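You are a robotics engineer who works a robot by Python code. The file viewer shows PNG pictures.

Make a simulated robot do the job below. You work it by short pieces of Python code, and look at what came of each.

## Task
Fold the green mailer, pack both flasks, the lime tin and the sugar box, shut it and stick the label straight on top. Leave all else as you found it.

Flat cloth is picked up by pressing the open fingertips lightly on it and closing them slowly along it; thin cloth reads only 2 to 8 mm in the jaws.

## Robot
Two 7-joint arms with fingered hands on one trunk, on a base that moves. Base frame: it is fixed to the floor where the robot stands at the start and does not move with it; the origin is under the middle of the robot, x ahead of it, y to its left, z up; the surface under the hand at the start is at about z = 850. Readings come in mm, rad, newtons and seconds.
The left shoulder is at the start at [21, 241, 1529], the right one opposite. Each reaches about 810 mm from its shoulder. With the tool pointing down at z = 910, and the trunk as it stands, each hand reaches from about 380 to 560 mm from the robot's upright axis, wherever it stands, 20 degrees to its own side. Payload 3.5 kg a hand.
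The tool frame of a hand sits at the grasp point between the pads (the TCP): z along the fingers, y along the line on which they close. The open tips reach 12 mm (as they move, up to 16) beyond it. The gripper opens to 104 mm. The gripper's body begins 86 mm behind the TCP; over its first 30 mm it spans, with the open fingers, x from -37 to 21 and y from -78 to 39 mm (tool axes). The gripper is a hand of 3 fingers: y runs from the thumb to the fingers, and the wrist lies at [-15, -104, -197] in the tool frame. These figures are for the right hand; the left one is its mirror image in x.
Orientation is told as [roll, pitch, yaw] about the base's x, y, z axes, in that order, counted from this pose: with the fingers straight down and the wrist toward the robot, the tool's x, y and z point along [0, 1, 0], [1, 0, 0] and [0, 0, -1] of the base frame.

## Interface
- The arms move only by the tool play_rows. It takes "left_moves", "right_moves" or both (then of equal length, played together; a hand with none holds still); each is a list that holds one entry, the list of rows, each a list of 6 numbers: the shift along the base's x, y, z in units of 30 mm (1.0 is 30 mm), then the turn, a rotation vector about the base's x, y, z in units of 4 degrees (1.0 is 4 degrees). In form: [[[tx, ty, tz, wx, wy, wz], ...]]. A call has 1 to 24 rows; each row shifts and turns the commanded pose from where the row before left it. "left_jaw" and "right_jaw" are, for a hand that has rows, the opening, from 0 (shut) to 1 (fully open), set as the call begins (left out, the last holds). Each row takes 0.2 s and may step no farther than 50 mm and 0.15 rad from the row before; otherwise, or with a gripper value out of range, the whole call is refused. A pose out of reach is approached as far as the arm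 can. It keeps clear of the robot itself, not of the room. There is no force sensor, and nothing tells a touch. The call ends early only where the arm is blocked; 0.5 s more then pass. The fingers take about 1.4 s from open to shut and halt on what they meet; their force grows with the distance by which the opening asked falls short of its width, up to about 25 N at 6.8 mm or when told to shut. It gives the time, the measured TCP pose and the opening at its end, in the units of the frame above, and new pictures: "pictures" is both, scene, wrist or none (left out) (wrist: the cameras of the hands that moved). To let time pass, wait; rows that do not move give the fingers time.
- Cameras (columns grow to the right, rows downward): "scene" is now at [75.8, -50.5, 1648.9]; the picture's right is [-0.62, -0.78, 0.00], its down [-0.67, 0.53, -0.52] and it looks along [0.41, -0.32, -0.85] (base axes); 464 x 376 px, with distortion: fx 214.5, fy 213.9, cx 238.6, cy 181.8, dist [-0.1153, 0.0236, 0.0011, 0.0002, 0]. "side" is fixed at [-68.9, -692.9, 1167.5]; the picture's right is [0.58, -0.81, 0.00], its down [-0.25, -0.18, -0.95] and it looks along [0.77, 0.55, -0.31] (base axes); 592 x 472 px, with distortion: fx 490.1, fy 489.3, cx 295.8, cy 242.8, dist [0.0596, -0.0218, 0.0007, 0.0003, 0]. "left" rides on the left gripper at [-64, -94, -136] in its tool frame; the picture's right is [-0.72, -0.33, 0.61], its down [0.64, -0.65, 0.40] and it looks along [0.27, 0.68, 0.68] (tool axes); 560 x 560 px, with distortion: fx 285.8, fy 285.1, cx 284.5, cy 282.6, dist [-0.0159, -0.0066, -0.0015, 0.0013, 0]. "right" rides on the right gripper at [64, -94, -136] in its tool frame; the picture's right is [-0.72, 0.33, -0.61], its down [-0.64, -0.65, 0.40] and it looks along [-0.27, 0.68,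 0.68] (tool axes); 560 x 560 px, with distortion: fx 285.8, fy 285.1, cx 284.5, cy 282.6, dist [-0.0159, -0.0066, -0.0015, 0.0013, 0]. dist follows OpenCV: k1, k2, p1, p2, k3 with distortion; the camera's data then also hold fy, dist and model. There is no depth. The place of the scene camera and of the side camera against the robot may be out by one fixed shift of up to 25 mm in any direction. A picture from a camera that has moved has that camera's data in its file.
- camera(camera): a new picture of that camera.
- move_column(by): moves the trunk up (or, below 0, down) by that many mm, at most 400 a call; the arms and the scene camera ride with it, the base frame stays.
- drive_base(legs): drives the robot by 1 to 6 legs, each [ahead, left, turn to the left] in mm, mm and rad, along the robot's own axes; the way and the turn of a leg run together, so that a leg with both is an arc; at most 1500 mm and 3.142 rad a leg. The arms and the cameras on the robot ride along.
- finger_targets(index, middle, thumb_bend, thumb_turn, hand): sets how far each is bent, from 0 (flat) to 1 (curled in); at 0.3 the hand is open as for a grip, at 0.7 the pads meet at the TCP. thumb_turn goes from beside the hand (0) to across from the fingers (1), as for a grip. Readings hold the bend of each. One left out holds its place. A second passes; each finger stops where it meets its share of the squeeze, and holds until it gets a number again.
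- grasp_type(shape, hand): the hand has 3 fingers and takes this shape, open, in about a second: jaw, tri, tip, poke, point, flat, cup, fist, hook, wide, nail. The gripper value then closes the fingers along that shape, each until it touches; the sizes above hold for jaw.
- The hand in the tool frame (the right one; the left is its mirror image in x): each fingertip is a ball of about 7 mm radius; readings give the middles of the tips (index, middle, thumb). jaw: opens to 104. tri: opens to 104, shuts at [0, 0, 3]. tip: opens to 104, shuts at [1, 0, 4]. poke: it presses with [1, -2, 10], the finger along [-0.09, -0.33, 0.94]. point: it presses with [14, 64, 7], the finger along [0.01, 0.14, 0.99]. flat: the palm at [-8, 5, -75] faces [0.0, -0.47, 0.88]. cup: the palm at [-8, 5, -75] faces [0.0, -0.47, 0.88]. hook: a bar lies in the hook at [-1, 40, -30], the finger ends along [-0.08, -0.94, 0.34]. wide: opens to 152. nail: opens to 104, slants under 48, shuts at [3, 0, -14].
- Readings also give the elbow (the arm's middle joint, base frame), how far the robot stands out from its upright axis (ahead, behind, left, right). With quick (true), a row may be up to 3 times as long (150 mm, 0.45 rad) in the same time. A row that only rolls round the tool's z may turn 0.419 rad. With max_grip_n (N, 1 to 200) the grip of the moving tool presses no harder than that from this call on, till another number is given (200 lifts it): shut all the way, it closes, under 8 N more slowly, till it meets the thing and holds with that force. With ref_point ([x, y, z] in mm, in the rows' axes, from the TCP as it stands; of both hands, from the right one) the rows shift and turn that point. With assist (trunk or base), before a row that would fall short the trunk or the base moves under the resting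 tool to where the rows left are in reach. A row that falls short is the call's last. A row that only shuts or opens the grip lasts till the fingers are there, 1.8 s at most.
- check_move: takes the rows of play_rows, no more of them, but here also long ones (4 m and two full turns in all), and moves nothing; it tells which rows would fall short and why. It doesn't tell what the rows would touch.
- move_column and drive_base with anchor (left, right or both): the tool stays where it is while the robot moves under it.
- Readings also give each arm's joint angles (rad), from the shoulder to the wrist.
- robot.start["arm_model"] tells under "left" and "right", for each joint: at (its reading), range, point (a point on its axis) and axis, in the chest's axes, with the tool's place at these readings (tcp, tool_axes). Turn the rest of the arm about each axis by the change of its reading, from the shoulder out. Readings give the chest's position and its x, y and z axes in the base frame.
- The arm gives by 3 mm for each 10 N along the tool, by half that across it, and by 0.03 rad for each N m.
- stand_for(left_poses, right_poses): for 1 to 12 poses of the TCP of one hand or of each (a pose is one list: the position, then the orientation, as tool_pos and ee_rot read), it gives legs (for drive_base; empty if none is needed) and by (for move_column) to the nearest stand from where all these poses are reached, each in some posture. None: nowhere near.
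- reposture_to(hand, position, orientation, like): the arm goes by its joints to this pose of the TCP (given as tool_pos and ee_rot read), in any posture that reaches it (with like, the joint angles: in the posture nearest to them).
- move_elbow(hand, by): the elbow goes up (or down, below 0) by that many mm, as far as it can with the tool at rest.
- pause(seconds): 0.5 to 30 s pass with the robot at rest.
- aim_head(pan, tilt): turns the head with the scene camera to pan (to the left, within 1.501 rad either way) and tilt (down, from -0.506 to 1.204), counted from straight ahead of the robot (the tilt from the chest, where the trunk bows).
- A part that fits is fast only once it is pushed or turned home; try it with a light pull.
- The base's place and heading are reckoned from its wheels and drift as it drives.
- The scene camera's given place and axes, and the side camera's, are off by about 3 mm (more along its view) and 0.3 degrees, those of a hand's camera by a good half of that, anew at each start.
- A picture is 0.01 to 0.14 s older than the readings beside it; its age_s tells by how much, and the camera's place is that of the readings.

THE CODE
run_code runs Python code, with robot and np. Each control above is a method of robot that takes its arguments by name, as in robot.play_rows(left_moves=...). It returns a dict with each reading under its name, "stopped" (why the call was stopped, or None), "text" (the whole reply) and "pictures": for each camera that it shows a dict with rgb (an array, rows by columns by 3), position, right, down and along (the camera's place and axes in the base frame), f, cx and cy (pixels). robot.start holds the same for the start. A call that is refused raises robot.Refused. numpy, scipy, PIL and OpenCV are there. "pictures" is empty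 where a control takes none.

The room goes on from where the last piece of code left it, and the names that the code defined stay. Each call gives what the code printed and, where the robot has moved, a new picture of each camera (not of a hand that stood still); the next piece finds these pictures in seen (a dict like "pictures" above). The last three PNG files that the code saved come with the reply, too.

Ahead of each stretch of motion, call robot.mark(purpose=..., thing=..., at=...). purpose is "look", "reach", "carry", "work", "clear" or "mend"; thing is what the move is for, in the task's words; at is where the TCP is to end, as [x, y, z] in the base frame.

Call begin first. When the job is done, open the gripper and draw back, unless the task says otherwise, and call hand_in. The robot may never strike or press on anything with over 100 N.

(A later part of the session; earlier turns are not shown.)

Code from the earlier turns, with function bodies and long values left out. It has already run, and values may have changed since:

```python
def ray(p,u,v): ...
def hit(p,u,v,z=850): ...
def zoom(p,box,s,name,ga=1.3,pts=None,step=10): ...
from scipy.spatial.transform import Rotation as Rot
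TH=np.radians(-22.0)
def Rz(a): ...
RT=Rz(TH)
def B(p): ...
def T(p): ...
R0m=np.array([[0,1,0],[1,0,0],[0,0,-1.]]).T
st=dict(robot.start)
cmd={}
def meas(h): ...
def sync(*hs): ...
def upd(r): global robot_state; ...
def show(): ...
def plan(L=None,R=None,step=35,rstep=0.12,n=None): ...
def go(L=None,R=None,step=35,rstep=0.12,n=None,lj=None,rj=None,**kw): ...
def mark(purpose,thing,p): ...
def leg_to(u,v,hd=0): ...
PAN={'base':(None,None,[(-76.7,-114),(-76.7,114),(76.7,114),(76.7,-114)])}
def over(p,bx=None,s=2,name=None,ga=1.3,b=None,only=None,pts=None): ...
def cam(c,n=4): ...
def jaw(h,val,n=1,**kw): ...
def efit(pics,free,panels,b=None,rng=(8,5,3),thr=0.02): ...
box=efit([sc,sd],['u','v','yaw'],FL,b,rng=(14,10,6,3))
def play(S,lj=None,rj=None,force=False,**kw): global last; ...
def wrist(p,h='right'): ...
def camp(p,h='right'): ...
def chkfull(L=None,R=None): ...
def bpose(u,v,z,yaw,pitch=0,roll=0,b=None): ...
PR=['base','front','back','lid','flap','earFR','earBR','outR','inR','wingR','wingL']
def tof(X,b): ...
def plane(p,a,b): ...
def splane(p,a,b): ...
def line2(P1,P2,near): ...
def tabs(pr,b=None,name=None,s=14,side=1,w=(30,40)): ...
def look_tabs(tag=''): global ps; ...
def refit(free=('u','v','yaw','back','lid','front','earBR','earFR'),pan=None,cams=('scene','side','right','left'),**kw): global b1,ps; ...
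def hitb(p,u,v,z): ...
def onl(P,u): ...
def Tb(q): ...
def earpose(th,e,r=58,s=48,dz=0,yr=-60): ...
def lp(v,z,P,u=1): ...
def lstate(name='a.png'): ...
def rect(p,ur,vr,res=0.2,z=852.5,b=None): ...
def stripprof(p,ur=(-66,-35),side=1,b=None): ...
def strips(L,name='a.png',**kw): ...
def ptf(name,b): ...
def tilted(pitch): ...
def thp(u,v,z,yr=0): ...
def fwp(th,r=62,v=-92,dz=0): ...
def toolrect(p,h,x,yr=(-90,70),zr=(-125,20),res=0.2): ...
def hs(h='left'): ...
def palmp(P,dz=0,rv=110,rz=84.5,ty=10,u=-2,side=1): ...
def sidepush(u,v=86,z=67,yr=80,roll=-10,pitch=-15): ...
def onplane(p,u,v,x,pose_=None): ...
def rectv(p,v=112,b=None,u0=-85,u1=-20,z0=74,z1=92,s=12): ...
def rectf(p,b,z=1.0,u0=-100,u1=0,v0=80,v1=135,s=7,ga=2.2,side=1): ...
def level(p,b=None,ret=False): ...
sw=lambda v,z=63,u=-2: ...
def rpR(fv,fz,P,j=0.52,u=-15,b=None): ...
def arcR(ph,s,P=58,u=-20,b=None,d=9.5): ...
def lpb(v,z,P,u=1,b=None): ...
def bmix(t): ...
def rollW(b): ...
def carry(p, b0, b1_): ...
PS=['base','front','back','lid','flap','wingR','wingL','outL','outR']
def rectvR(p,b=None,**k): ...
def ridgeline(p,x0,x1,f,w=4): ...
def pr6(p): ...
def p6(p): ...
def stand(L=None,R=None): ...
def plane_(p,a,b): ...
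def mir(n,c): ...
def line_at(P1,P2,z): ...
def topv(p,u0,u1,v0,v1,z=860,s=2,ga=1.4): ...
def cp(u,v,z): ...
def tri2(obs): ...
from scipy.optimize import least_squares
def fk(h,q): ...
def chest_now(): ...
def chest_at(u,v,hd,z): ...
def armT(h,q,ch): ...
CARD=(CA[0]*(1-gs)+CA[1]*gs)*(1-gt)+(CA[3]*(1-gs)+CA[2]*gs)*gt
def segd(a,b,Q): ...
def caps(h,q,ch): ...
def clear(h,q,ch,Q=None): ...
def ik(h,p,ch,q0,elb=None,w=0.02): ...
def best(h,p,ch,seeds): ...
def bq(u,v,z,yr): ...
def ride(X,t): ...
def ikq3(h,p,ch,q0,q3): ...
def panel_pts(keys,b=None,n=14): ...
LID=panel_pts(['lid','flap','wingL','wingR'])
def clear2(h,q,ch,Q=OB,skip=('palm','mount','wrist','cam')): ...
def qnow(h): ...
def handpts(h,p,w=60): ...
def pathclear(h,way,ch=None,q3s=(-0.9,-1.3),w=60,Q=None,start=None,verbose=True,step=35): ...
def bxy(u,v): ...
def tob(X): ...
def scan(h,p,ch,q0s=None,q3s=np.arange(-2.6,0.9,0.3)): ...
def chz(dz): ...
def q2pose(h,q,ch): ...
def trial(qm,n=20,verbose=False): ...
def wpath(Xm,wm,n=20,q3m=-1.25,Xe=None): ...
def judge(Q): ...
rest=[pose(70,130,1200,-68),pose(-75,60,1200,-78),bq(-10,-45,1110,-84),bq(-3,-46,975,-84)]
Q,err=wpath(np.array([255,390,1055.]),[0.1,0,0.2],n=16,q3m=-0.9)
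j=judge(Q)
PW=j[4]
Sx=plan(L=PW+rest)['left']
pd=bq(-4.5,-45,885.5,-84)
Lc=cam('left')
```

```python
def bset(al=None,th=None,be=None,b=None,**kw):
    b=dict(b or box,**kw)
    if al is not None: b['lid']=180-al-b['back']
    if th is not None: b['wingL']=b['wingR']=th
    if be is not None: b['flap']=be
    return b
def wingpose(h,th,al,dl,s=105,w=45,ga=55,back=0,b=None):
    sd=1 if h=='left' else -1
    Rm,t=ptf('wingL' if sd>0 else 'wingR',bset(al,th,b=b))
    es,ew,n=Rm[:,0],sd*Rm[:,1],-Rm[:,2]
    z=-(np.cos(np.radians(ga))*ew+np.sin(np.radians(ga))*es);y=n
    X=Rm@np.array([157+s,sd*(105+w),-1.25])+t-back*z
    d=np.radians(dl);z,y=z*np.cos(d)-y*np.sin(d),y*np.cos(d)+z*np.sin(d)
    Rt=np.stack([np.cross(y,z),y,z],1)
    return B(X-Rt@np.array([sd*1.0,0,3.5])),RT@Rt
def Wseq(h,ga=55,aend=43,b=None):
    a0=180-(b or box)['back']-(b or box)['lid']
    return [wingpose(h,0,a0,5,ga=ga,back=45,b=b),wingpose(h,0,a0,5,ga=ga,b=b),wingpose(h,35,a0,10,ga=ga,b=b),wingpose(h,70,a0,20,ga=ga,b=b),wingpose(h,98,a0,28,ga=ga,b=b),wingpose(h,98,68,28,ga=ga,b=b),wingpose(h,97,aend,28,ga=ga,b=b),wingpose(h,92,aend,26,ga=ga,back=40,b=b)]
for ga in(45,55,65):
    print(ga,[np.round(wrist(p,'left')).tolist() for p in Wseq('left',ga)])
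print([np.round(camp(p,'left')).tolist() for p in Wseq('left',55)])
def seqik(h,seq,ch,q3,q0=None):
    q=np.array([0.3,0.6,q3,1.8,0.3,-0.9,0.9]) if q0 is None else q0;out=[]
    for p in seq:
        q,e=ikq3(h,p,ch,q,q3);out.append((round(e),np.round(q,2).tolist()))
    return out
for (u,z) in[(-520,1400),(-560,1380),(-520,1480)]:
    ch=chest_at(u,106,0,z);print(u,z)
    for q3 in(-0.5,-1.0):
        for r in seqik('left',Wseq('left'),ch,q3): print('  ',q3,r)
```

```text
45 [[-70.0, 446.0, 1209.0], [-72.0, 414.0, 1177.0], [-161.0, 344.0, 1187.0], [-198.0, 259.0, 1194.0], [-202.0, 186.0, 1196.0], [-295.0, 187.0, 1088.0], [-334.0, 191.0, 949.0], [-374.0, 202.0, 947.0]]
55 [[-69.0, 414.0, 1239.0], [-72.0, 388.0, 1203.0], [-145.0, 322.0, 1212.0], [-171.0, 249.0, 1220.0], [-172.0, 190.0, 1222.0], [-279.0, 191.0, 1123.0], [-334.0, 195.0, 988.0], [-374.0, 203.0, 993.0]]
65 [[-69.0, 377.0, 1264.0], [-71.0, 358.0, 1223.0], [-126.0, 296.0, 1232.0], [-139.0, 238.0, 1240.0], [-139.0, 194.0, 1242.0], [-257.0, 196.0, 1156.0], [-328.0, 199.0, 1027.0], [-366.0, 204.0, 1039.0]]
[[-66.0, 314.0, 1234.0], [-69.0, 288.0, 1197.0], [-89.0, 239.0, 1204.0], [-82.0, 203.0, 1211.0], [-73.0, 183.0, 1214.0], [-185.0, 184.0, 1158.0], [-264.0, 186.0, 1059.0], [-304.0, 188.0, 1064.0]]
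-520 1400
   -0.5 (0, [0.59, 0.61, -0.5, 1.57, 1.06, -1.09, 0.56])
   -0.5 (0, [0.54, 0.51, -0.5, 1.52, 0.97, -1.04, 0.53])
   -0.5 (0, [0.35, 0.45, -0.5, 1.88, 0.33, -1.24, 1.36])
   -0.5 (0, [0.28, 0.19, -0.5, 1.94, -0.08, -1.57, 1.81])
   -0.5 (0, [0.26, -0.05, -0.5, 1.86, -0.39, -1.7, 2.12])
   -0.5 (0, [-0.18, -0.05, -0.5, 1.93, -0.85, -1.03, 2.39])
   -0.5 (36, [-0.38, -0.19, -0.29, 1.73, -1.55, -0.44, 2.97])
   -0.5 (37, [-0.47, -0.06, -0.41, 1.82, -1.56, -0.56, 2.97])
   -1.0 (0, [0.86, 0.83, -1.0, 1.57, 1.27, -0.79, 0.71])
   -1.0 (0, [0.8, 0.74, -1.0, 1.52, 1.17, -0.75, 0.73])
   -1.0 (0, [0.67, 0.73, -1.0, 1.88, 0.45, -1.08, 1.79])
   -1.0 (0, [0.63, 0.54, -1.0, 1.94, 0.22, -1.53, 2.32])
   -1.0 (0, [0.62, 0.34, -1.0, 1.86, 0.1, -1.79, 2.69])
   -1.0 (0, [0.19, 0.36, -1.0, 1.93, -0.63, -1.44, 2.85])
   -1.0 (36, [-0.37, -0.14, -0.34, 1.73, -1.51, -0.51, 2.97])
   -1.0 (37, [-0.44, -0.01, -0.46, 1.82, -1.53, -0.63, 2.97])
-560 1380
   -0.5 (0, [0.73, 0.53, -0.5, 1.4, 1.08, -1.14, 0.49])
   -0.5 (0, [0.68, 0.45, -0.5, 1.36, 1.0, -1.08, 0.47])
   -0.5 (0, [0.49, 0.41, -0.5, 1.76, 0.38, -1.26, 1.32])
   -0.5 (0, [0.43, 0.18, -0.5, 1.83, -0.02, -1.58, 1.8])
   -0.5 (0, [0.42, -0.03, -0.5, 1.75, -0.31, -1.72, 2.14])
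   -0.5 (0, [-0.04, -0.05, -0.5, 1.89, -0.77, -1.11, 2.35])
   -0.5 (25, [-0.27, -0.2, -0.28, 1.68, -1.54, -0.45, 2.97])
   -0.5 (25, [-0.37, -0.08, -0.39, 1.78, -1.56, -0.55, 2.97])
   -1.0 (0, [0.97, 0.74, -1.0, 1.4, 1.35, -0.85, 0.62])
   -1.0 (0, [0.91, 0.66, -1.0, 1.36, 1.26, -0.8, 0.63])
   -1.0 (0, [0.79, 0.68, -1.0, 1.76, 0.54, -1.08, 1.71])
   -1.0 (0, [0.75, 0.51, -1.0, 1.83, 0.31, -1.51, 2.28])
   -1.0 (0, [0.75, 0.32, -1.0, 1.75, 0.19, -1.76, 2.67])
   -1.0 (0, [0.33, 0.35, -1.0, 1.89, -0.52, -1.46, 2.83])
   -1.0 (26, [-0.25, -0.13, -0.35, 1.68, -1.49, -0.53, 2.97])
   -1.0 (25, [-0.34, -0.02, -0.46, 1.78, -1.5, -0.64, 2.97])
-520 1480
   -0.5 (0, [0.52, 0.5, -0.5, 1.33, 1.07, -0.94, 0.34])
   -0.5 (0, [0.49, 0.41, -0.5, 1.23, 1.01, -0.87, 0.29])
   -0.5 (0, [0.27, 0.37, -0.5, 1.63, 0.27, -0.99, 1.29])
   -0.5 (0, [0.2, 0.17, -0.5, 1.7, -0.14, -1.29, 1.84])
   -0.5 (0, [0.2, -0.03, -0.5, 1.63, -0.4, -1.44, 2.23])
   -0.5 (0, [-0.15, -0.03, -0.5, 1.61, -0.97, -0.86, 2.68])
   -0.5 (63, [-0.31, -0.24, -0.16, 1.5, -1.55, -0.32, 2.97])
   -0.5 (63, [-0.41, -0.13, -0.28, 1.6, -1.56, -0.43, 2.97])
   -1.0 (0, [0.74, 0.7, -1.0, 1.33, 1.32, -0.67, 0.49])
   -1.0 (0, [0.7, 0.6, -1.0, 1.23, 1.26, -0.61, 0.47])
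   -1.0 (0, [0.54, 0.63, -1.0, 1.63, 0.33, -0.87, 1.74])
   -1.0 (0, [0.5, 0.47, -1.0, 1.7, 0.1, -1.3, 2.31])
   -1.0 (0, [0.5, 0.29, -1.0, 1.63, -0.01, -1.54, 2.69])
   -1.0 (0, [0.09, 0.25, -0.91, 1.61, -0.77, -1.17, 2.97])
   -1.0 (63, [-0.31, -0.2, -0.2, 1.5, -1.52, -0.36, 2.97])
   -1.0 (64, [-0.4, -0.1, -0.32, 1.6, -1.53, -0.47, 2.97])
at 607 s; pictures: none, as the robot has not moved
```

```python
def wingp(h,th,al,dx=0,dz=0,s=105,w=45,ga=70,back=0,out=0,b=None):
    sd=1 if h=='left' else -1
    Rm,t=ptf('wingL' if sd>0 else 'wingR',bset(al,th,b=b))
    es,ew,n=Rm[:,0],sd*Rm[:,1],-Rm[:,2]
    z=-(np.cos(np.radians(ga))*ew+np.sin(np.radians(ga))*es);y=-n
    X=Rm@np.array([157+s,sd*(105+w),-1.25])+t-back*z+out*n
    d=np.radians(dx);z,y=z*np.cos(d)-y*np.sin(d),y*np.cos(d)+z*np.sin(d)
    Rt=np.stack([np.cross(y,z),y,z],1)
    Rt=Rt@Rz(np.radians(-sd*dz))
    return B(X-Rt@np.array([sd*1.0,0,3.5])),RT@Rt
a0=180-box['back']-box['lid']
def Wseq(h,ga,dx,dz,aend=43):
    k=dict(ga=ga)
    return [wingp(h,92,aend,back=45,**k),wingp(h,97,aend,**k),wingp(h,98,68,**k),wingp(h,98,a0,**k),wingp(h,65,a0,dx/3,dz/3,**k),wingp(h,33,a0,dx*2/3,dz*2/3,**k),wingp(h,0,a0,dx,dz,**k),wingp(h,0,a0,dx,dz,back=45,**k)]
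def ypr(p):
    return np.round(Rot.from_matrix(RT.T@p[1]@R0m.T).as_euler('ZYX',degrees=True))
print([ypr(p).tolist() for p in Wseq('left',90,0,20)])
for z in(1440,1520):
  ch=chest_at(-470,106,0,z)
  for ga in(60,75):
    for dx,dz in((0,0),(0,20),(15,0),(12,15),(15,25)):
        row=[]
        for q3 in(-0.6,-1.1):
            r=seqik('left',Wseq('left',ga,dx,dz),ch,q3,np.array([0,0.6,q3,1.8,0.3,-0.9,0.0])); row.append((max(a for a,b in r),r[-2][1][3:]))
        print(z,ga,dx,dz,row)
```

```text
[[-89.0, -2.0, 47.0], [-86.0, -5.0, 47.0], [-83.0, -3.0, 22.0], [-83.0, 0.0, -3.0], [-109.0, -1.0, -3.0], [-134.0, -2.0, -2.0], [-161.0, -3.0, -1.0], [-161.0, -3.0, -1.0]]
1440 60 0 0 [(23, [0.58, 1.38, -1.92, -2.97]), (23, [0.57, 1.6, -1.85, -2.97])]
1440 60 0 20 [(18, [0.2, 1.27, -1.9, -2.94]), (18, [0.2, 1.77, -1.85, -2.93])]
1440 60 15 0 [(0, [0.91, 1.22, -1.85, -2.89]), (0, [0.91, 1.66, -1.63, -2.86])]
1440 60 12 15 [(0, [0.71, 1.34, -1.84, -2.78]), (0, [0.71, 1.8, -1.66, -2.78])]
1440 60 15 25 [(0, [0.84, 1.47, -1.74, -2.6]), (0, [0.84, 1.9, -1.54, -2.63])]
1440 75 0 0 [(13, [0.36, 1.01, -1.95, -2.97]), (13, [0.32, 1.41, -1.88, -2.97])]
1440 75 0 20 [(12, [0.2, 1.07, -1.88, -2.78]), (12, [0.2, 1.57, -1.83, -2.76])]
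1440 75 15 0 [(0, [0.96, 0.95, -1.95, -2.75]), (0, [0.96, 1.43, -1.72, -2.65])]
1440 75 12 15 [(0, [0.83, 1.11, -1.89, -2.59]), (0, [0.83, 1.57, -1.69, -2.54])]
1440 75 15 25 [(0, [0.97, 1.21, -1.8, -2.4]), (0, [0.97, 1.65, -1.57, -2.37])]
1520 60 0 0 [(53, [0.58, 1.42, -1.68, -2.97]), (53, [0.57, 1.56, -1.64, -2.97])]
1520 60 0 20 [(47, [0.25, 1.28, -1.7, -2.97]), (47, [0.24, 1.71, -1.65, -2.97])]
1520 60 15 0 [(19, [0.71, 1.37, -1.56, -2.97]), (18, [0.7, 1.56, -1.49, -2.97])]
1520 60 12 15 [(19, [0.43, 1.34, -1.62, -2.97]), (19, [0.42, 1.68, -1.54, -2.97])]
1520 60 15 25 [(11, [0.27, 1.36, -1.58, -2.97]), (11, [0.27, 1.83, -1.51, -2.97])]
1520 75 0 0 [(41, [0.37, 1.13, -1.72, -2.97]), (40, [0.35, 1.42, -1.67, -2.97])]
1520 75 0 20 [(39, [0.2, 1.03, -1.68, -2.84]), (39, [0.2, 1.53, -1.63, -2.83])]
1520 75 15 0 [(4, [0.49, 0.93, -1.66, -2.97]), (1, [0.42, 1.34, -1.56, -2.97])]
1520 75 12 15 [(8, [0.2, 0.99, -1.6, -2.94]), (8, [0.2, 1.49, -1.55, -2.92])]
1520 75 15 25 [(0, [0.28, 1.1, -1.57, -2.8]), (0, [0.28, 1.59, -1.5, -2.78])]
at 607 s; pictures: none, as the robot has not moved
```

```python
ch=chest_at(-465,104,0,1444)
for q3 in(-0.6,-1.1,-1.5):
    r=seqik('left',Wseq('left',70,15,25),ch,q3,np.array([0,0.6,q3,1.8,0.3,-0.9,0.0]))
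    print(q3,[(a,clear('left',np.array(b),ch,CARD)) for a,b in r]); print('   ',r[0][1],r[1][1],r[3][1],r[-2][1])
leg=leg_to(-465,104,0); print(leg)
pl=bq(-35,-25,1075,-84)
s=st['robot x, y, heading'];ax=T([s[0],s[1],0])
for t in np.linspace(0,1,7):
    A=ride(ax,t);hd=np.radians(-58.4*(1-t))
    print(round(t,2),'axis',np.round(A[:2]),'rod u',round(max(A[0]+190*np.cos(hd+d) for d in np.radians([-20,0,20]))),'L',np.round(ride(T(pl[0]),t)),'R',np.round(ride(T(cmd['right'][0]),t)))
```

```text
-0.6 [(0, (228, 'cam')), (0, (196, 'cam')), (0, (199, 'mount')), (0, (168, 'mount')), (0, (125, 'mount')), (0, (83, 'cam')), (0, (18, 'cam')), (0, (60, 'cam'))]
    [-0.4, 0.52, -0.6, 1.91, 1.33, 0.04, -2.47] [-0.29, 0.44, -0.6, 1.74, 0.41, 0.07, -1.48] [0.35, 0.45, -0.6, 1.84, 0.84, -1.18, -0.89] [0.81, 0.3, -0.6, 0.96, 1.3, -1.77, -2.46]
-1.1 [(0, (229, 'cam')), (0, (196, 'cam')), (0, (198, 'mount')), (0, (167, 'mount')), (0, (127, 'mount')), (0, (84, 'cam')), (0, (21, 'cam')), (0, (59, 'cam'))]
    [-0.06, 0.77, -1.1, 1.91, -1.45, -0.43, 0.57] [0.03, 0.67, -1.1, 1.74, -1.57, -0.43, 0.79] [0.68, 0.7, -1.1, 1.84, 0.97, -0.86, -0.6] [0.99, 0.45, -1.1, 0.96, 1.73, -1.54, -2.44]
-1.5 [(0, (229, 'cam')), (0, (193, 'cam')), (0, (199, 'mount')), (0, (169, 'mount')), (0, (126, 'mount')), (0, (83, 'cam')), (0, (20, 'cam')), (0, (59, 'cam'))]
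    [0.25, 0.83, -1.5, 1.91, -1.36, -0.66, 0.64] [0.32, 0.74, -1.5, 1.74, -1.41, -0.67, 0.82] [0.99, 0.76, -1.5, 1.84, 1.0, -0.65, -0.4] [1.16, 0.49, -1.5, 0.96, 2.06, -1.38, -2.5]
[53.18926999668336, -242.51566157486053, 1.0200275645612473]
0.0 axis [-396.  331.] rod u -247 L [-124.   82. 1075.] R [-392. -165. 1110.]
0.17 axis [-423.  300.] rod u -257 L [-113.  100. 1075.] R [-336. -189. 1110.]
0.33 axis [-445.  265.] rod u -265 L [-105.  120. 1075.] R [-276. -202. 1110.]
0.5 axis [-460.  227.] rod u -273 L [-101.  142. 1075.] R [-214. -205. 1110.]
0.67 axis [-469.  186.] rod u -279 L [-101.  163. 1075.] R [-154. -198. 1110.]
0.83 axis [-470.  145.] rod u -283 L [-104.  184. 1075.] R [ -95. -180. 1110.]
1.0 axis [-465.  104.] rod u -275 L [-110.  205. 1075.] R [ -40. -153. 1110.]
at 607 s; pictures: none, as the robot has not moved
```

```python
rim=np.array([(339.5,450),(345,418),(362,396),(397,385),(432,392),(461,414),(478,444),(484,478),(477,508),(457,529),(425,537),(392,528),(364,507),(346,480)])
def res(x):
    n=np.array([np.sin(x[3]),np.sin(x[4]),0]);n[2]=np.sqrt(1-n@n);c=B(x[:3]);nb=RT@n;o=[]
    for u,v in rim:
        O,d=ray(Lc,u,v);X=O+d*((c-O)@nb)/(d@nb);o.append(np.linalg.norm(X-c)-27)
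    return o
for a in(-0.4,0.0):
    s=least_squares(res,[-115,134,880,a,0]);print(np.round(tob(s.x[:3]),1),np.round(np.degrees(s.x[3:]),1),np.round(np.std(s.fun),2))
ch=chest_at(-465,104,0,1444)
for ga,dx,dz in((70,15,25),(78,15,22),(80,18,18),(78,20,15)):
  for q3 in(-0.6,-1.1):
    r=seqik('left',Wseq('left',ga,dx,dz)[::-1],ch,q3,np.array([0.9,0.4,q3,1,1.5,-1.6,-2.4]))
    print(ga,dx,dz,q3,[(a,clear('left',np.array(b),ch,CARD)[0]) for a,b in r][:3],r[1][1][3:],r[-2][1][3:],r[-1][1][3:])
```

```text
[-35.   27.  886.9] [-21.4  -0.2] 0.2
[-34.2  28.  887.2] [-10.6  10.9] 0.19
70 15 25 -0.6 [(0, 60), (0, 18), (0, 83)] [0.96, 1.3, -1.77, -2.46] [1.74, 0.41, 0.07, -1.48] [1.91, 1.33, 0.04, -2.47]
70 15 25 -1.1 [(0, 59), (0, 21), (0, 84)] [0.96, 1.73, -1.54, -2.44] [1.74, -1.57, -0.43, 0.79] [1.91, -1.45, -0.43, 0.57]
78 15 22 -0.6 [(0, 79), (0, 44), (0, 86)] [1.0, 1.13, -1.84, -2.41] [1.83, 0.3, -0.12, -1.24] [2.01, 0.11, -0.2, -1.11]
78 15 22 -1.1 [(0, 80), (0, 41), (0, 86)] [1.0, 1.58, -1.6, -2.35] [1.83, -1.13, -0.36, 0.49] [2.01, -0.94, -0.4, 0.21]
80 18 18 -0.6 [(0, 93), (0, 51), (0, 90)] [1.09, 1.05, -1.85, -2.42] [1.84, 0.34, -0.16, -1.25] [2.03, 0.17, -0.25, -1.13]
80 18 18 -1.1 [(0, 90), (0, 53), (0, 89)] [1.09, 1.49, -1.6, -2.34] [1.84, -1.0, -0.35, 0.4] [2.03, -0.81, -0.4, 0.12]
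78 20 15 -0.6 [(0, 91), (0, 50), (0, 90)] [1.14, 1.06, -1.84, -2.45] [1.83, 0.3, -0.12, -1.24] [2.01, 0.11, -0.2, -1.11]
78 20 15 -1.1 [(0, 89), (0, 52), (0, 91)] [1.14, 1.48, -1.57, -2.37] [1.83, -1.13, -0.36, 0.49] [2.01, -0.94, -0.4, 0.21]
at 607 s; pictures: none, as the robot has not moved
```

```python
pl=bq(-35,-25,1100,-84)
mark('clear','amber flask',pl)
go(L=[bq(-5,-44,950,-84),pl])
leg=leg_to(-465,104,0)
mark('reach','lid wings of the mailer',wingp('left',0,a0,18,18,ga=80))
upd(robot.drive_base(legs=[leg])); sync(); print(st['stopped'])
upd(robot.aim_head(pan=0.0,tilt=0.85)); sync(); show()
s=st['robot x, y, heading'];print(T([s[0],s[1],0]),np.degrees(s[2]-TH))
```

```text
None
Traceback (most recent call last):
  File "code287", line 8, in <module>
    upd(robot.aim_head(pan=0.0,tilt=0.85)); sync(); show()
                                                    ~~~~^^
  File "code10", line 23, in show
    print(h,'T',T(p).round(1),'ypr',ypr(Rm).round(1),'err',((p-cmd[h][0])@RT).round(1),round(np.degrees(Rot.from_matrix(Rm@cmd[h][1].T).magnitude()),1),'w',st[h+'_width'],st[h+'_shape'],st[h+'_bend'],'\n    tips',tips.round(1).tolist(),'elbow',T(st[h+'_elbow']).round(),'q',st[h+'_joint angles'])
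                                    ~~~^^^^
  File "code284", line 17, in ypr
    return np.round(Rot.from_matrix(RT.T@p[1]@R0m.T).as_euler('ZYX',degrees=True))
                    ~~~~~~~~~~~~~~~^^^^^^^^^^^^^^^^^
ValueError: Expected `matrix` to have shape (3, 3) or (N, 3, 3), got (3,)
at 614 s; pictures: scene, right, left, side
```

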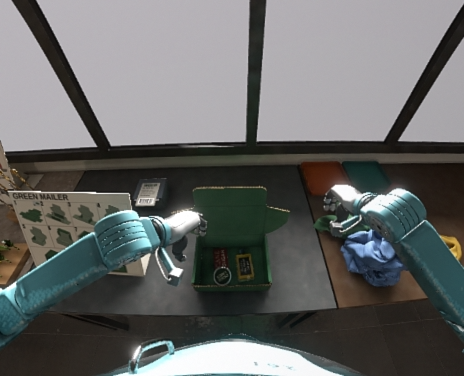

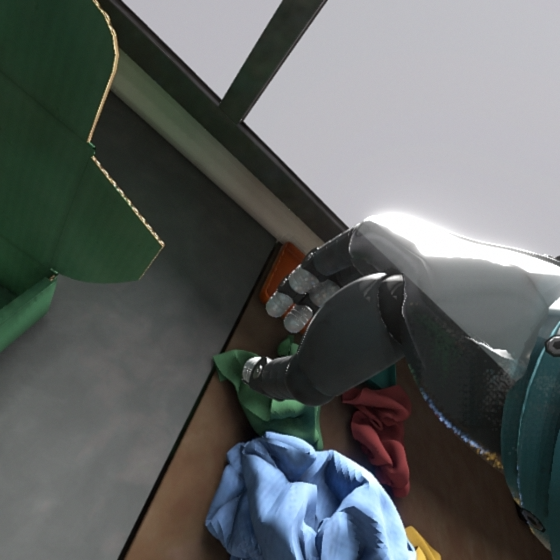

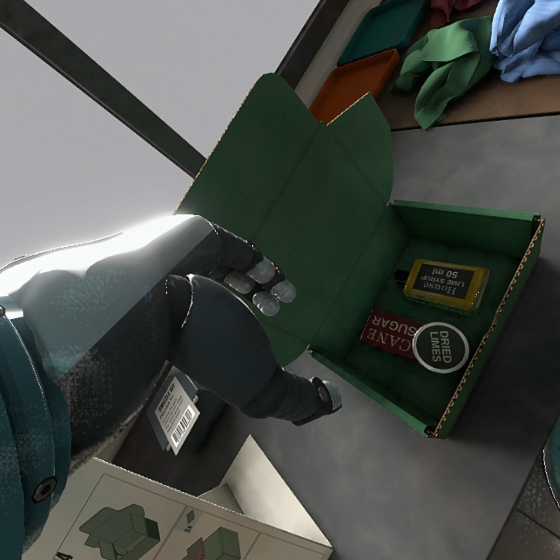

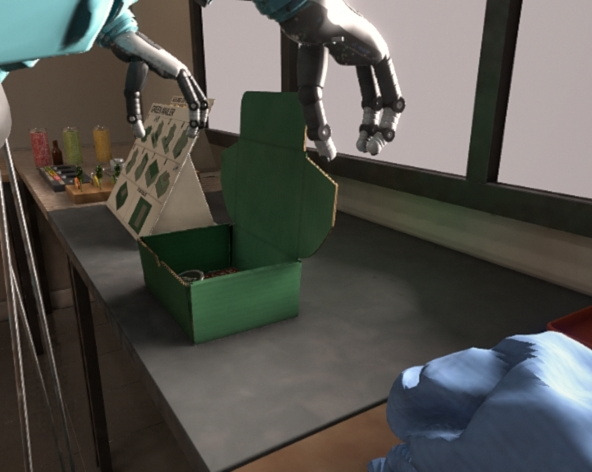

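```python
def ypr(Rm):
    if isinstance(Rm,tuple): Rm=Rm[1]
    return Rot.from_matrix(RT.T@Rm@R0m.T).as_euler('ZYX',degrees=True)
show(); s=st['robot x, y, heading'];print(T([s[0],s[1],0]),np.degrees(s[2]-TH))
print(PS)
```

```text
left T [-111.7  197.4 1099.9] ypr [-27.6   0.   -0.2] err [0. 0. 0.] 0.0 w 60.7 jaw [0.46, 0.46, 0.47, 1.0] 
    tips [[-81.1, 173.9, 1095.8], [-73.0, 189.5, 1095.7], [-146.2, 214.9, 1097.0]] elbow [-313.  501. 1217.] q [0.408, 0.634, -0.883, 2.297, 0.354, -1.433, 0.668]
right T [ -48.2 -163.7 1109.9] ypr [-1.9 -5.2  0. ] err [0. 0. 0.] 0.0 w 32.8 jaw [0.58, 0.58, 0.57, 1.0] 
    tips [[-25.8, -158.2, 1108.0], [-25.2, -175.7, 1108.3], [-72.2, -163.2, 1104.8]] elbow [-392. -313. 1201.] q [0.129, 0.649, -0.319, 2.204, 0.288, -1.386, 0.613]
t 613.8 chest [-459.   102.4 1446.3] out [480.0, 240.0, 475.0, 490.0]
[-464.73189678  104.08762709    0.        ] -1.376678041337587
['base', 'front', 'back', 'lid', 'flap', 'wingR', 'wingL', 'outL', 'outR']
at 614 s; pictures: none, as the robot has not moved
```

```python
ps={c:cam(c,4) for c in('scene','side','left','right')}
b1=efit([ps['scene']],['u','v','yaw'],PS,dict(box,u=-85,v=101),rng=(6,4,3))
b1=efit([ps[c] for c in('scene','left','right')],['u','v','yaw','back','lid','front','wingL','wingR','flap'],PS,b1,rng=(8,5,4,3,2))
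box.update({k:float(b1[k]) for k in['u','v','yaw','back','lid','front']})
over(ps['left'],s=1.7,name='a.png',only=PS,b=b1); over(ps['right'],(0,0,280,400),s=2.4,name='b.png',only=PS,b=b1); over(ps['scene'],(160,170,310,310),s=6,name='c.png',only=PS,b=b1);
```

```text
{'u': np.float64(-84.5), 'v': np.float64(102.7), 'yaw': np.float64(0.4)} n [300] med 0.53
{'u': np.float64(-85.4), 'v': np.float64(103.5), 'yaw': np.float64(-0.9), 'back': np.float64(82.4), 'lid': np.float64(3.1), 'front': np.float64(88.2), 'wingL': np.float64(103.5), 'wingR': np.float64(0.7), 'flap': np.float64(2.9)} n [286, 217, 32] med 0.56
at 614 s; pictures: a.png, b.png, c.png
```

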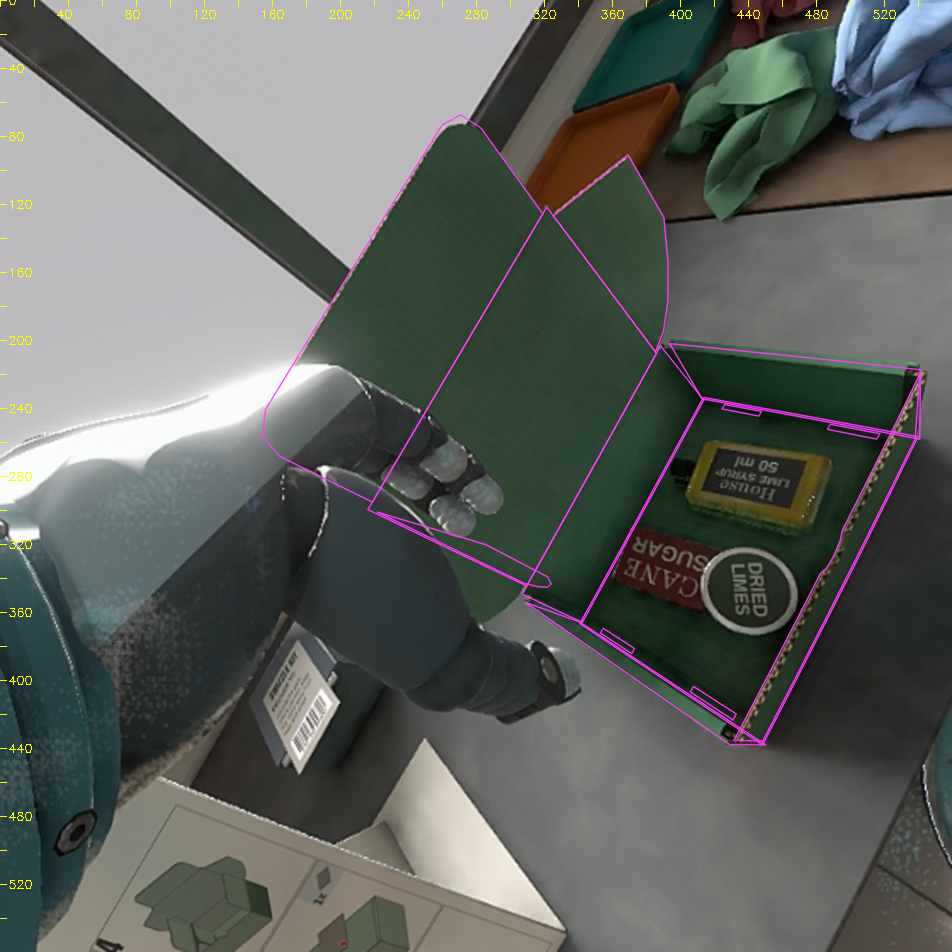

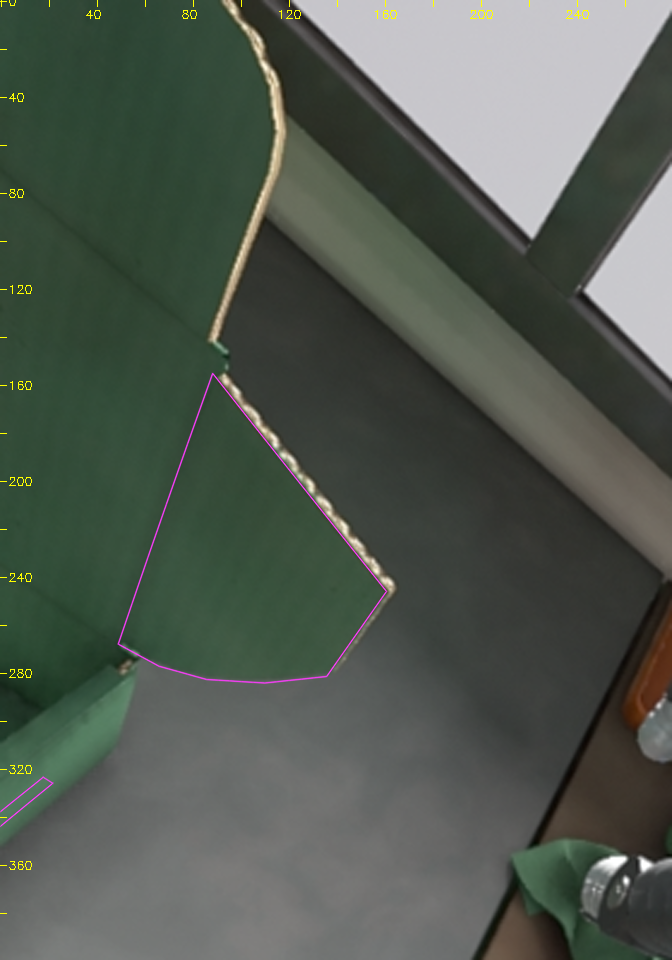

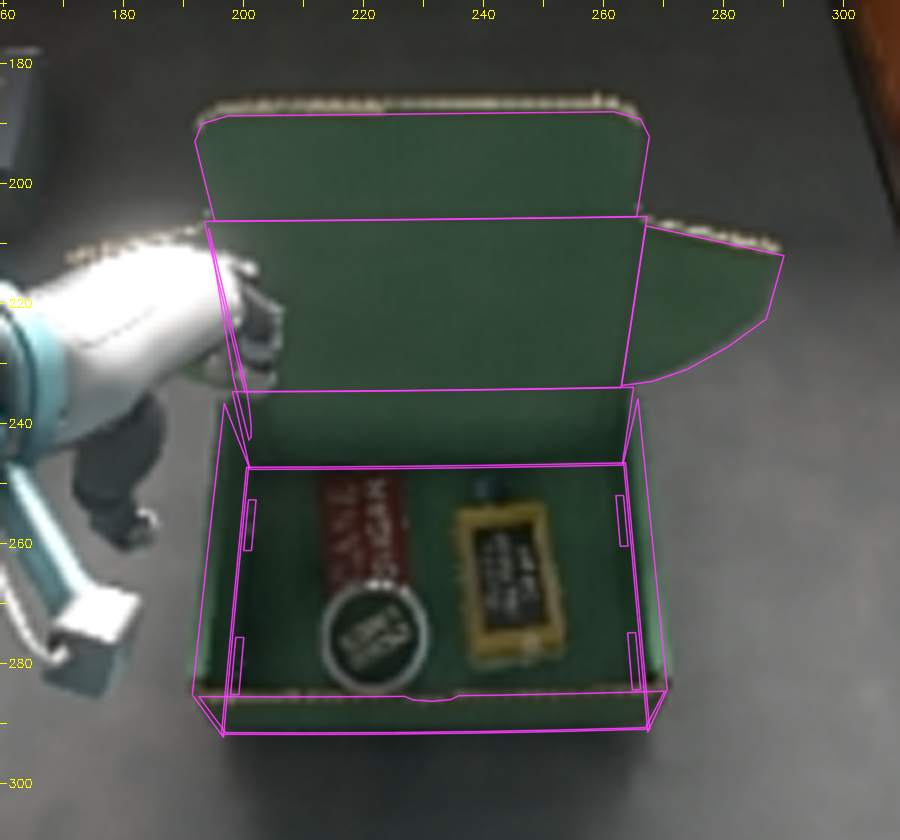

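```python
b1=efit([ps[c] for c in('scene','left','right')],['u','v','yaw','back','lid','front','flap'],PS,dict(b1,wingL=0,wingR=0),rng=(4,3,2))
box.update({k:float(b1[k]) for k in['u','v','yaw','back','lid','front']}); Lfront=ps['left']
a0=180-box['back']-box['lid']; print(a0)
GA=80
def Wp(h,th,al=None,**k):
    f=max(0,1-th/85.); return wingp(h,th,a0 if al is None else al,18*f,18*f,ga=GA,**k)
def Wall(h):
    sd=1 if h=='left' else -1
    return [bpose(30,sd*165,1125,-sd*90),Wp(h,0,back=50),Wp(h,0)]+[Wp(h,t) for t in(15,30,45,60,75,90,98)]+[Wp(h,98,a) for a in(85,75,65,55,43)]+[Wp(h,93,43,back=45),Wp(h,93,43,back=55,out=110)]
for p in Wall('left'): print(np.round(tob(T(p[0]))),np.round(ypr(p)),np.round(wrist(p,'left')))
print(chkfull(L=Wall('left'),R=Wall('right')))
```

```text
{'u': np.float64(-85.4), 'v': np.float64(103.5), 'yaw': np.float64(-0.9), 'back': np.float64(82.7), 'lid': np.float64(2.7), 'front': np.float64(88.2), 'flap': np.float64(2.6)} n [286, 219, 32] med 0.53
94.51176134119888
[  30.  165. 1125.] [-91.   0.   0.] [ -36.  372. 1322.]
[  98.  161. 1088.] [-160.    9.   14.] [  70.  318. 1297.]
[  94.  152. 1039.] [-160.    9.   14.] [  66.  309. 1248.]
[  82.  150. 1040.] [-149.    8.   11.] [  53.  313. 1248.]
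[  72.  145. 1041.] [-138.    6.    9.] [  39.  317. 1247.]
[  62.  138. 1041.] [-126.    4.    8.] [  23.  319. 1245.]
[  55.  129. 1042.] [-115.    2.    6.] [   6.  321. 1243.]
[  51.  118. 1042.] [-104.    1.    6.] [ -14.  320. 1241.]
[  49.  106. 1043.] [-91.  -0.   5.] [ -37.  313. 1240.]
[  49.   99. 1043.] [-83.   1.   6.] [ -51.  303. 1241.]
[  31.   99. 1035.] [-83.  -1.  15.] [-102.  304. 1227.]
[  14.   99. 1024.] [-83.  -2.  25.] [-152.  304. 1205.]
[-1.00e+00  9.90e+01  1.01e+03] [-84.  -3.  35.] [-197.  305. 1173.]
[-13.  99. 993.] [-84.  -5.  45.] [-236.  305. 1135.]
[-24.  99. 971.] [-85.  -6.  57.] [-273.  306. 1080.]
[-62. 103. 995.] [-89.  -2.  57.] [-305.  313. 1111.]
[-74. 212. 996.] [-89.  -2.  57.] [-315.  423. 1112.]
every row is in reach
at 614 s; pictures: scene, side
```

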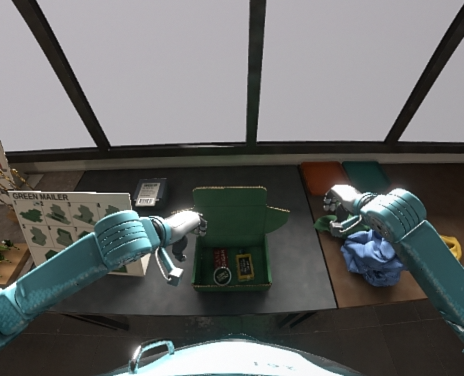

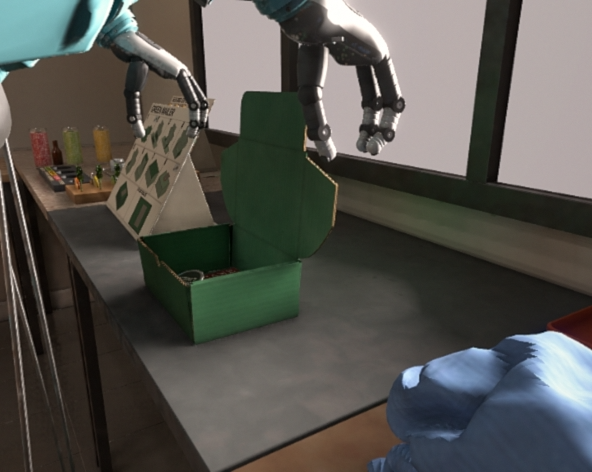

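```python
wl=[bpose(35,168,1125,-95),Wp('left',0,back=50)]; wr=[bpose(60,-200,1122,85),Wp('right',0,back=50)]
o=pathclear('left',wl,w=38,q3s=(-0.7,-1.1),verbose=False); print([ (r[1][1][0],r[2][1][0],r[3]) for r in o])
Sx=plan(L=wl,R=wr); print([round(np.min(np.linalg.norm(handpts('right',p,38)[:,None]-LID[None],axis=2))-10) for p in Sx['right']])
print(chkfull(L=wl+Wall('left')[2:],R=wr+Wall('right')[2:]))
mark('reach','lid wings of the mailer',Wp('left',0))
go(L=wl,R=wr,lj=0.36,rj=0.36,rstep=0.14); show()
ps={c:cam(c,3) for c in('scene','left','right')}
over(ps['left'],(180,180,480,480),s=3,name='a.png',only=PS); over(ps['right'],(80,180,380,480),s=3,name='b.png',only=PS);
```

```text
[(74, 74, 74), (71, 71, 69), (68, 68, 65), (65, 65, 61), (64, 64, 58), (63, 63, 55), (63, 63, 54), (64, 64, 53), (65, 65, 53), (68, 68, 54), (65, 65, 52), (62, 62, 50), (60, 60, 47), (57, 57, 44), (55, 55, 41), (54, 54, 36), (52, 52, 31), (51, 51, 26), (50, 50, 21), (49, 49, 15)]
[89, 83, 78, 74, 70, 67, 65, 64, 62, 60, 59, 58, 56, 52, 48, 44, 40, 36, 32, 29, 25, 21, 18, 14]
every row is in reach
left T [  14.4  263.4 1084.9] ypr [-159.9    9.3   14. ] err [-0.8  0.7 -2.8] 0.2 w 36.8 jaw [0.56, 0.55, 0.55, 1.0] 
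    tips [[-9.5, 259.7, 1075.5], [-5.6, 243.3, 1079.7], [39.7, 272.1, 1086.5]] elbow [-179.  440. 1311.] q [1.04, 0.442, -1.045, 1.094, 1.534, -1.709, -2.306]
right T [  10.6  -58.5 1088. ] ypr [158.2   9.4 -13.8] err [ 0.3 -0.8 -0.4] 0.3 w 37.9 jaw [0.56, 0.56, 0.56, 1.0] 
    tips [[-14.6, -54.1, 1078.1], [-8.5, -37.6, 1082.2], [36.4, -68.2, 1089.1]] elbow [-193. -225. 1300.] q [1.007, 0.342, -0.927, 1.051, 1.408, -1.778, -2.307]
t 619.0 chest [-459.1  102.4 1446.3] out [591.0, 240.0, 424.0, 398.0]
at 619 s; pictures: scene, right, left, side, a.png, b.png
```

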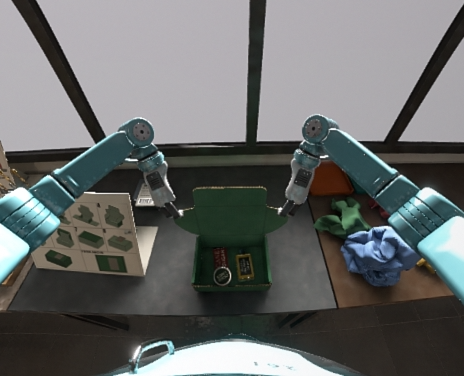

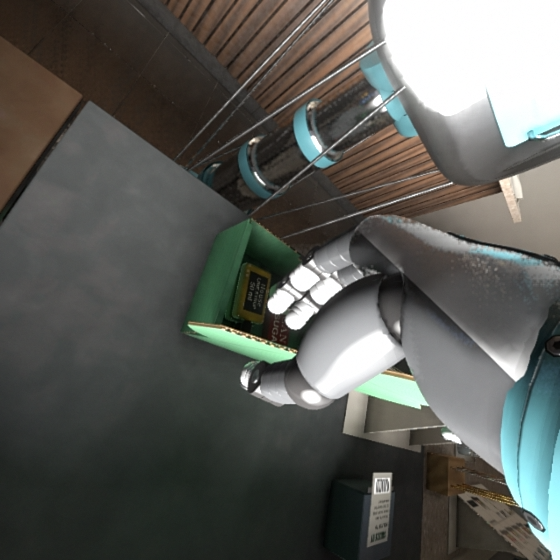

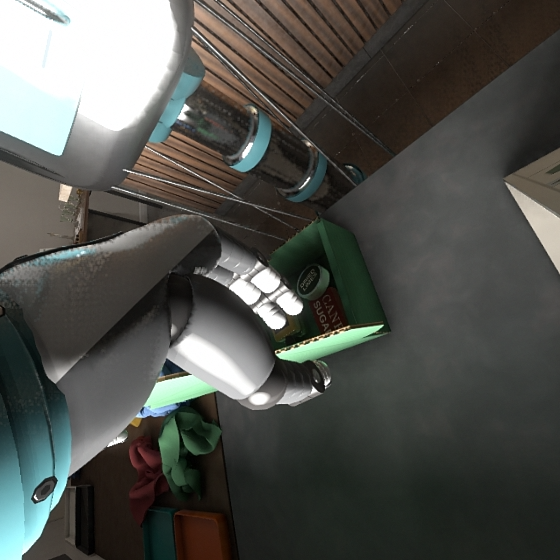

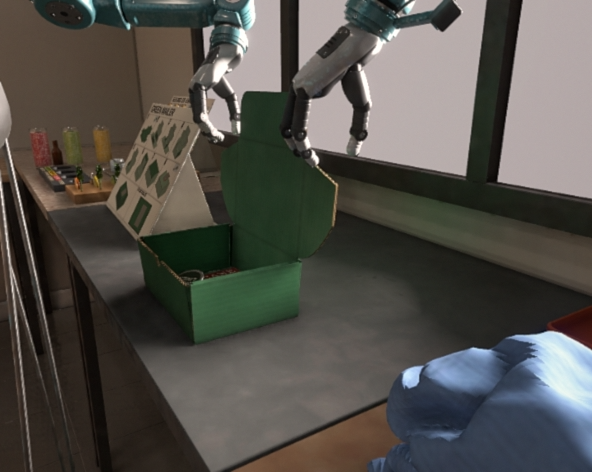

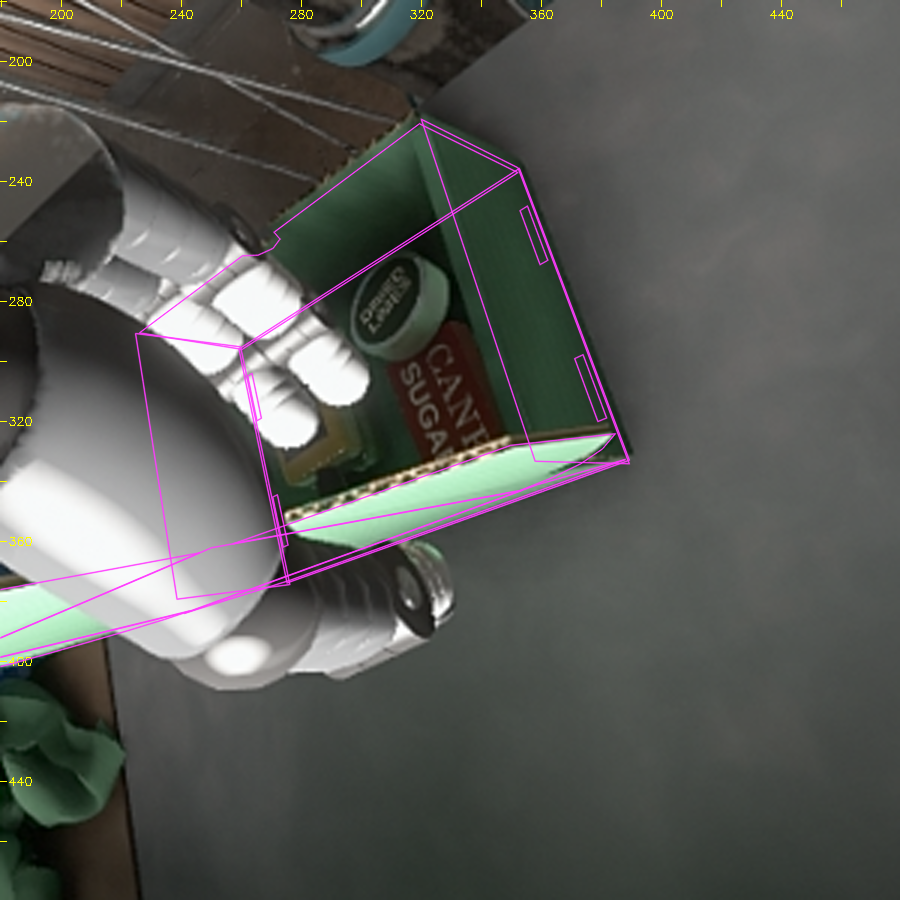

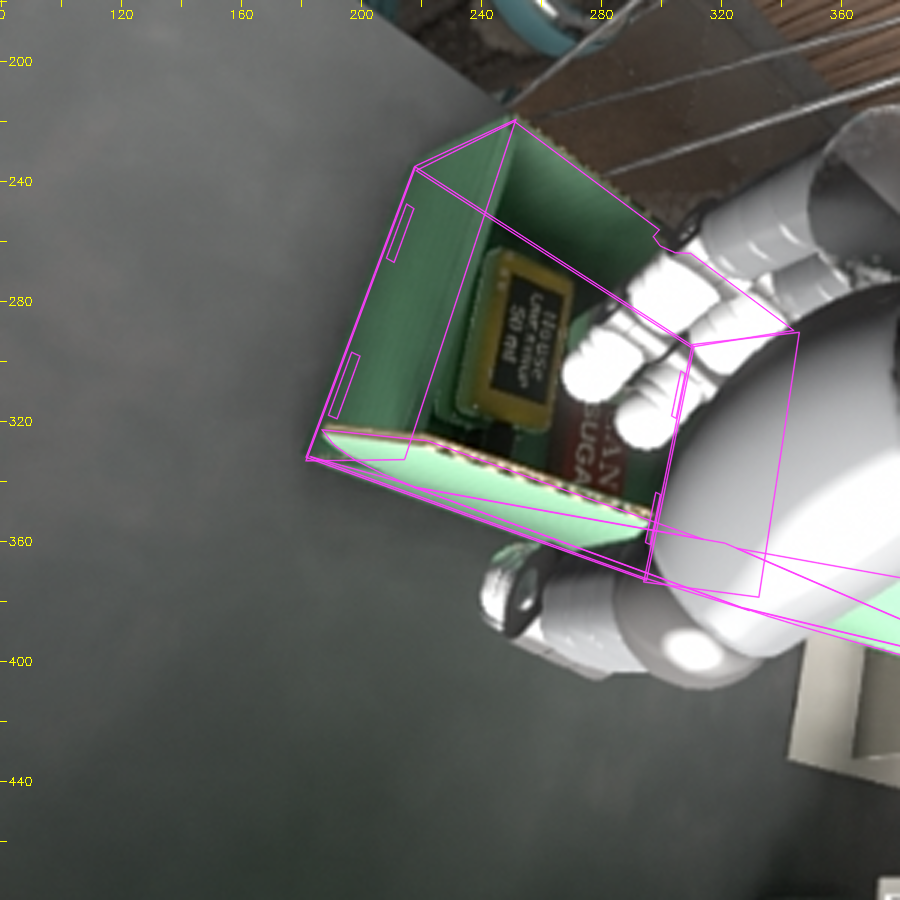

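```python
def shp(p,d): return (p[0]+RT@np.array(d,float),p[1])
offL=np.array([-1,-0.5,2.0]); offR=np.array([-0.5,0.5,0.0])
go(L=shp(Wp('left',0),offL),R=shp(Wp('right',0),offR),step=20)
play({'left':[cmd['left']]*2,'right':[cmd['right']]*2},0,0,max_grip_n=15); show()
ps={c:cam(c,3) for c in('scene','left','right','side')}
over(ps['left'],(180,180,480,480),s=3,name='a.png',only=PS); over(ps['right'],(80,180,380,480),s=3,name='b.png',only=PS);
```

```text
left T [   8.4  254.6 1038.6] ypr [-160.     9.1   14.1] err [-1.7  1.2 -2. ] 0.4 w 3.6 jaw [0.71, 0.69, 0.68, 1.0] 
    tips [[3.5, 260.3, 1034.2], [5.0, 241.0, 1036.1], [16.4, 257.5, 1038.2]] elbow [-184.  430. 1293.] q [0.981, 0.393, -1.066, 1.012, 1.487, -1.632, -2.368]
right T [   5.5  -47.4 1037.8] ypr [158.2   9.3 -13.8] err [-0.5  1.2 -1.5] 0.3 w 6.6 jaw [0.72, 0.7, 0.66, 1.0] 
    tips [[1.7, -52.2, 1034.0], [2.9, -33.1, 1035.9], [15.6, -51.3, 1037.2]] elbow [-198. -208. 1283.] q [0.953, 0.288, -0.955, 0.948, 1.36, -1.686, -2.384]
t 622.4 chest [-459.   102.5 1446.3] out [585.0, 240.0, 409.0, 381.0]
at 622 s; pictures: scene, right, left, side, a.png, b.png
```

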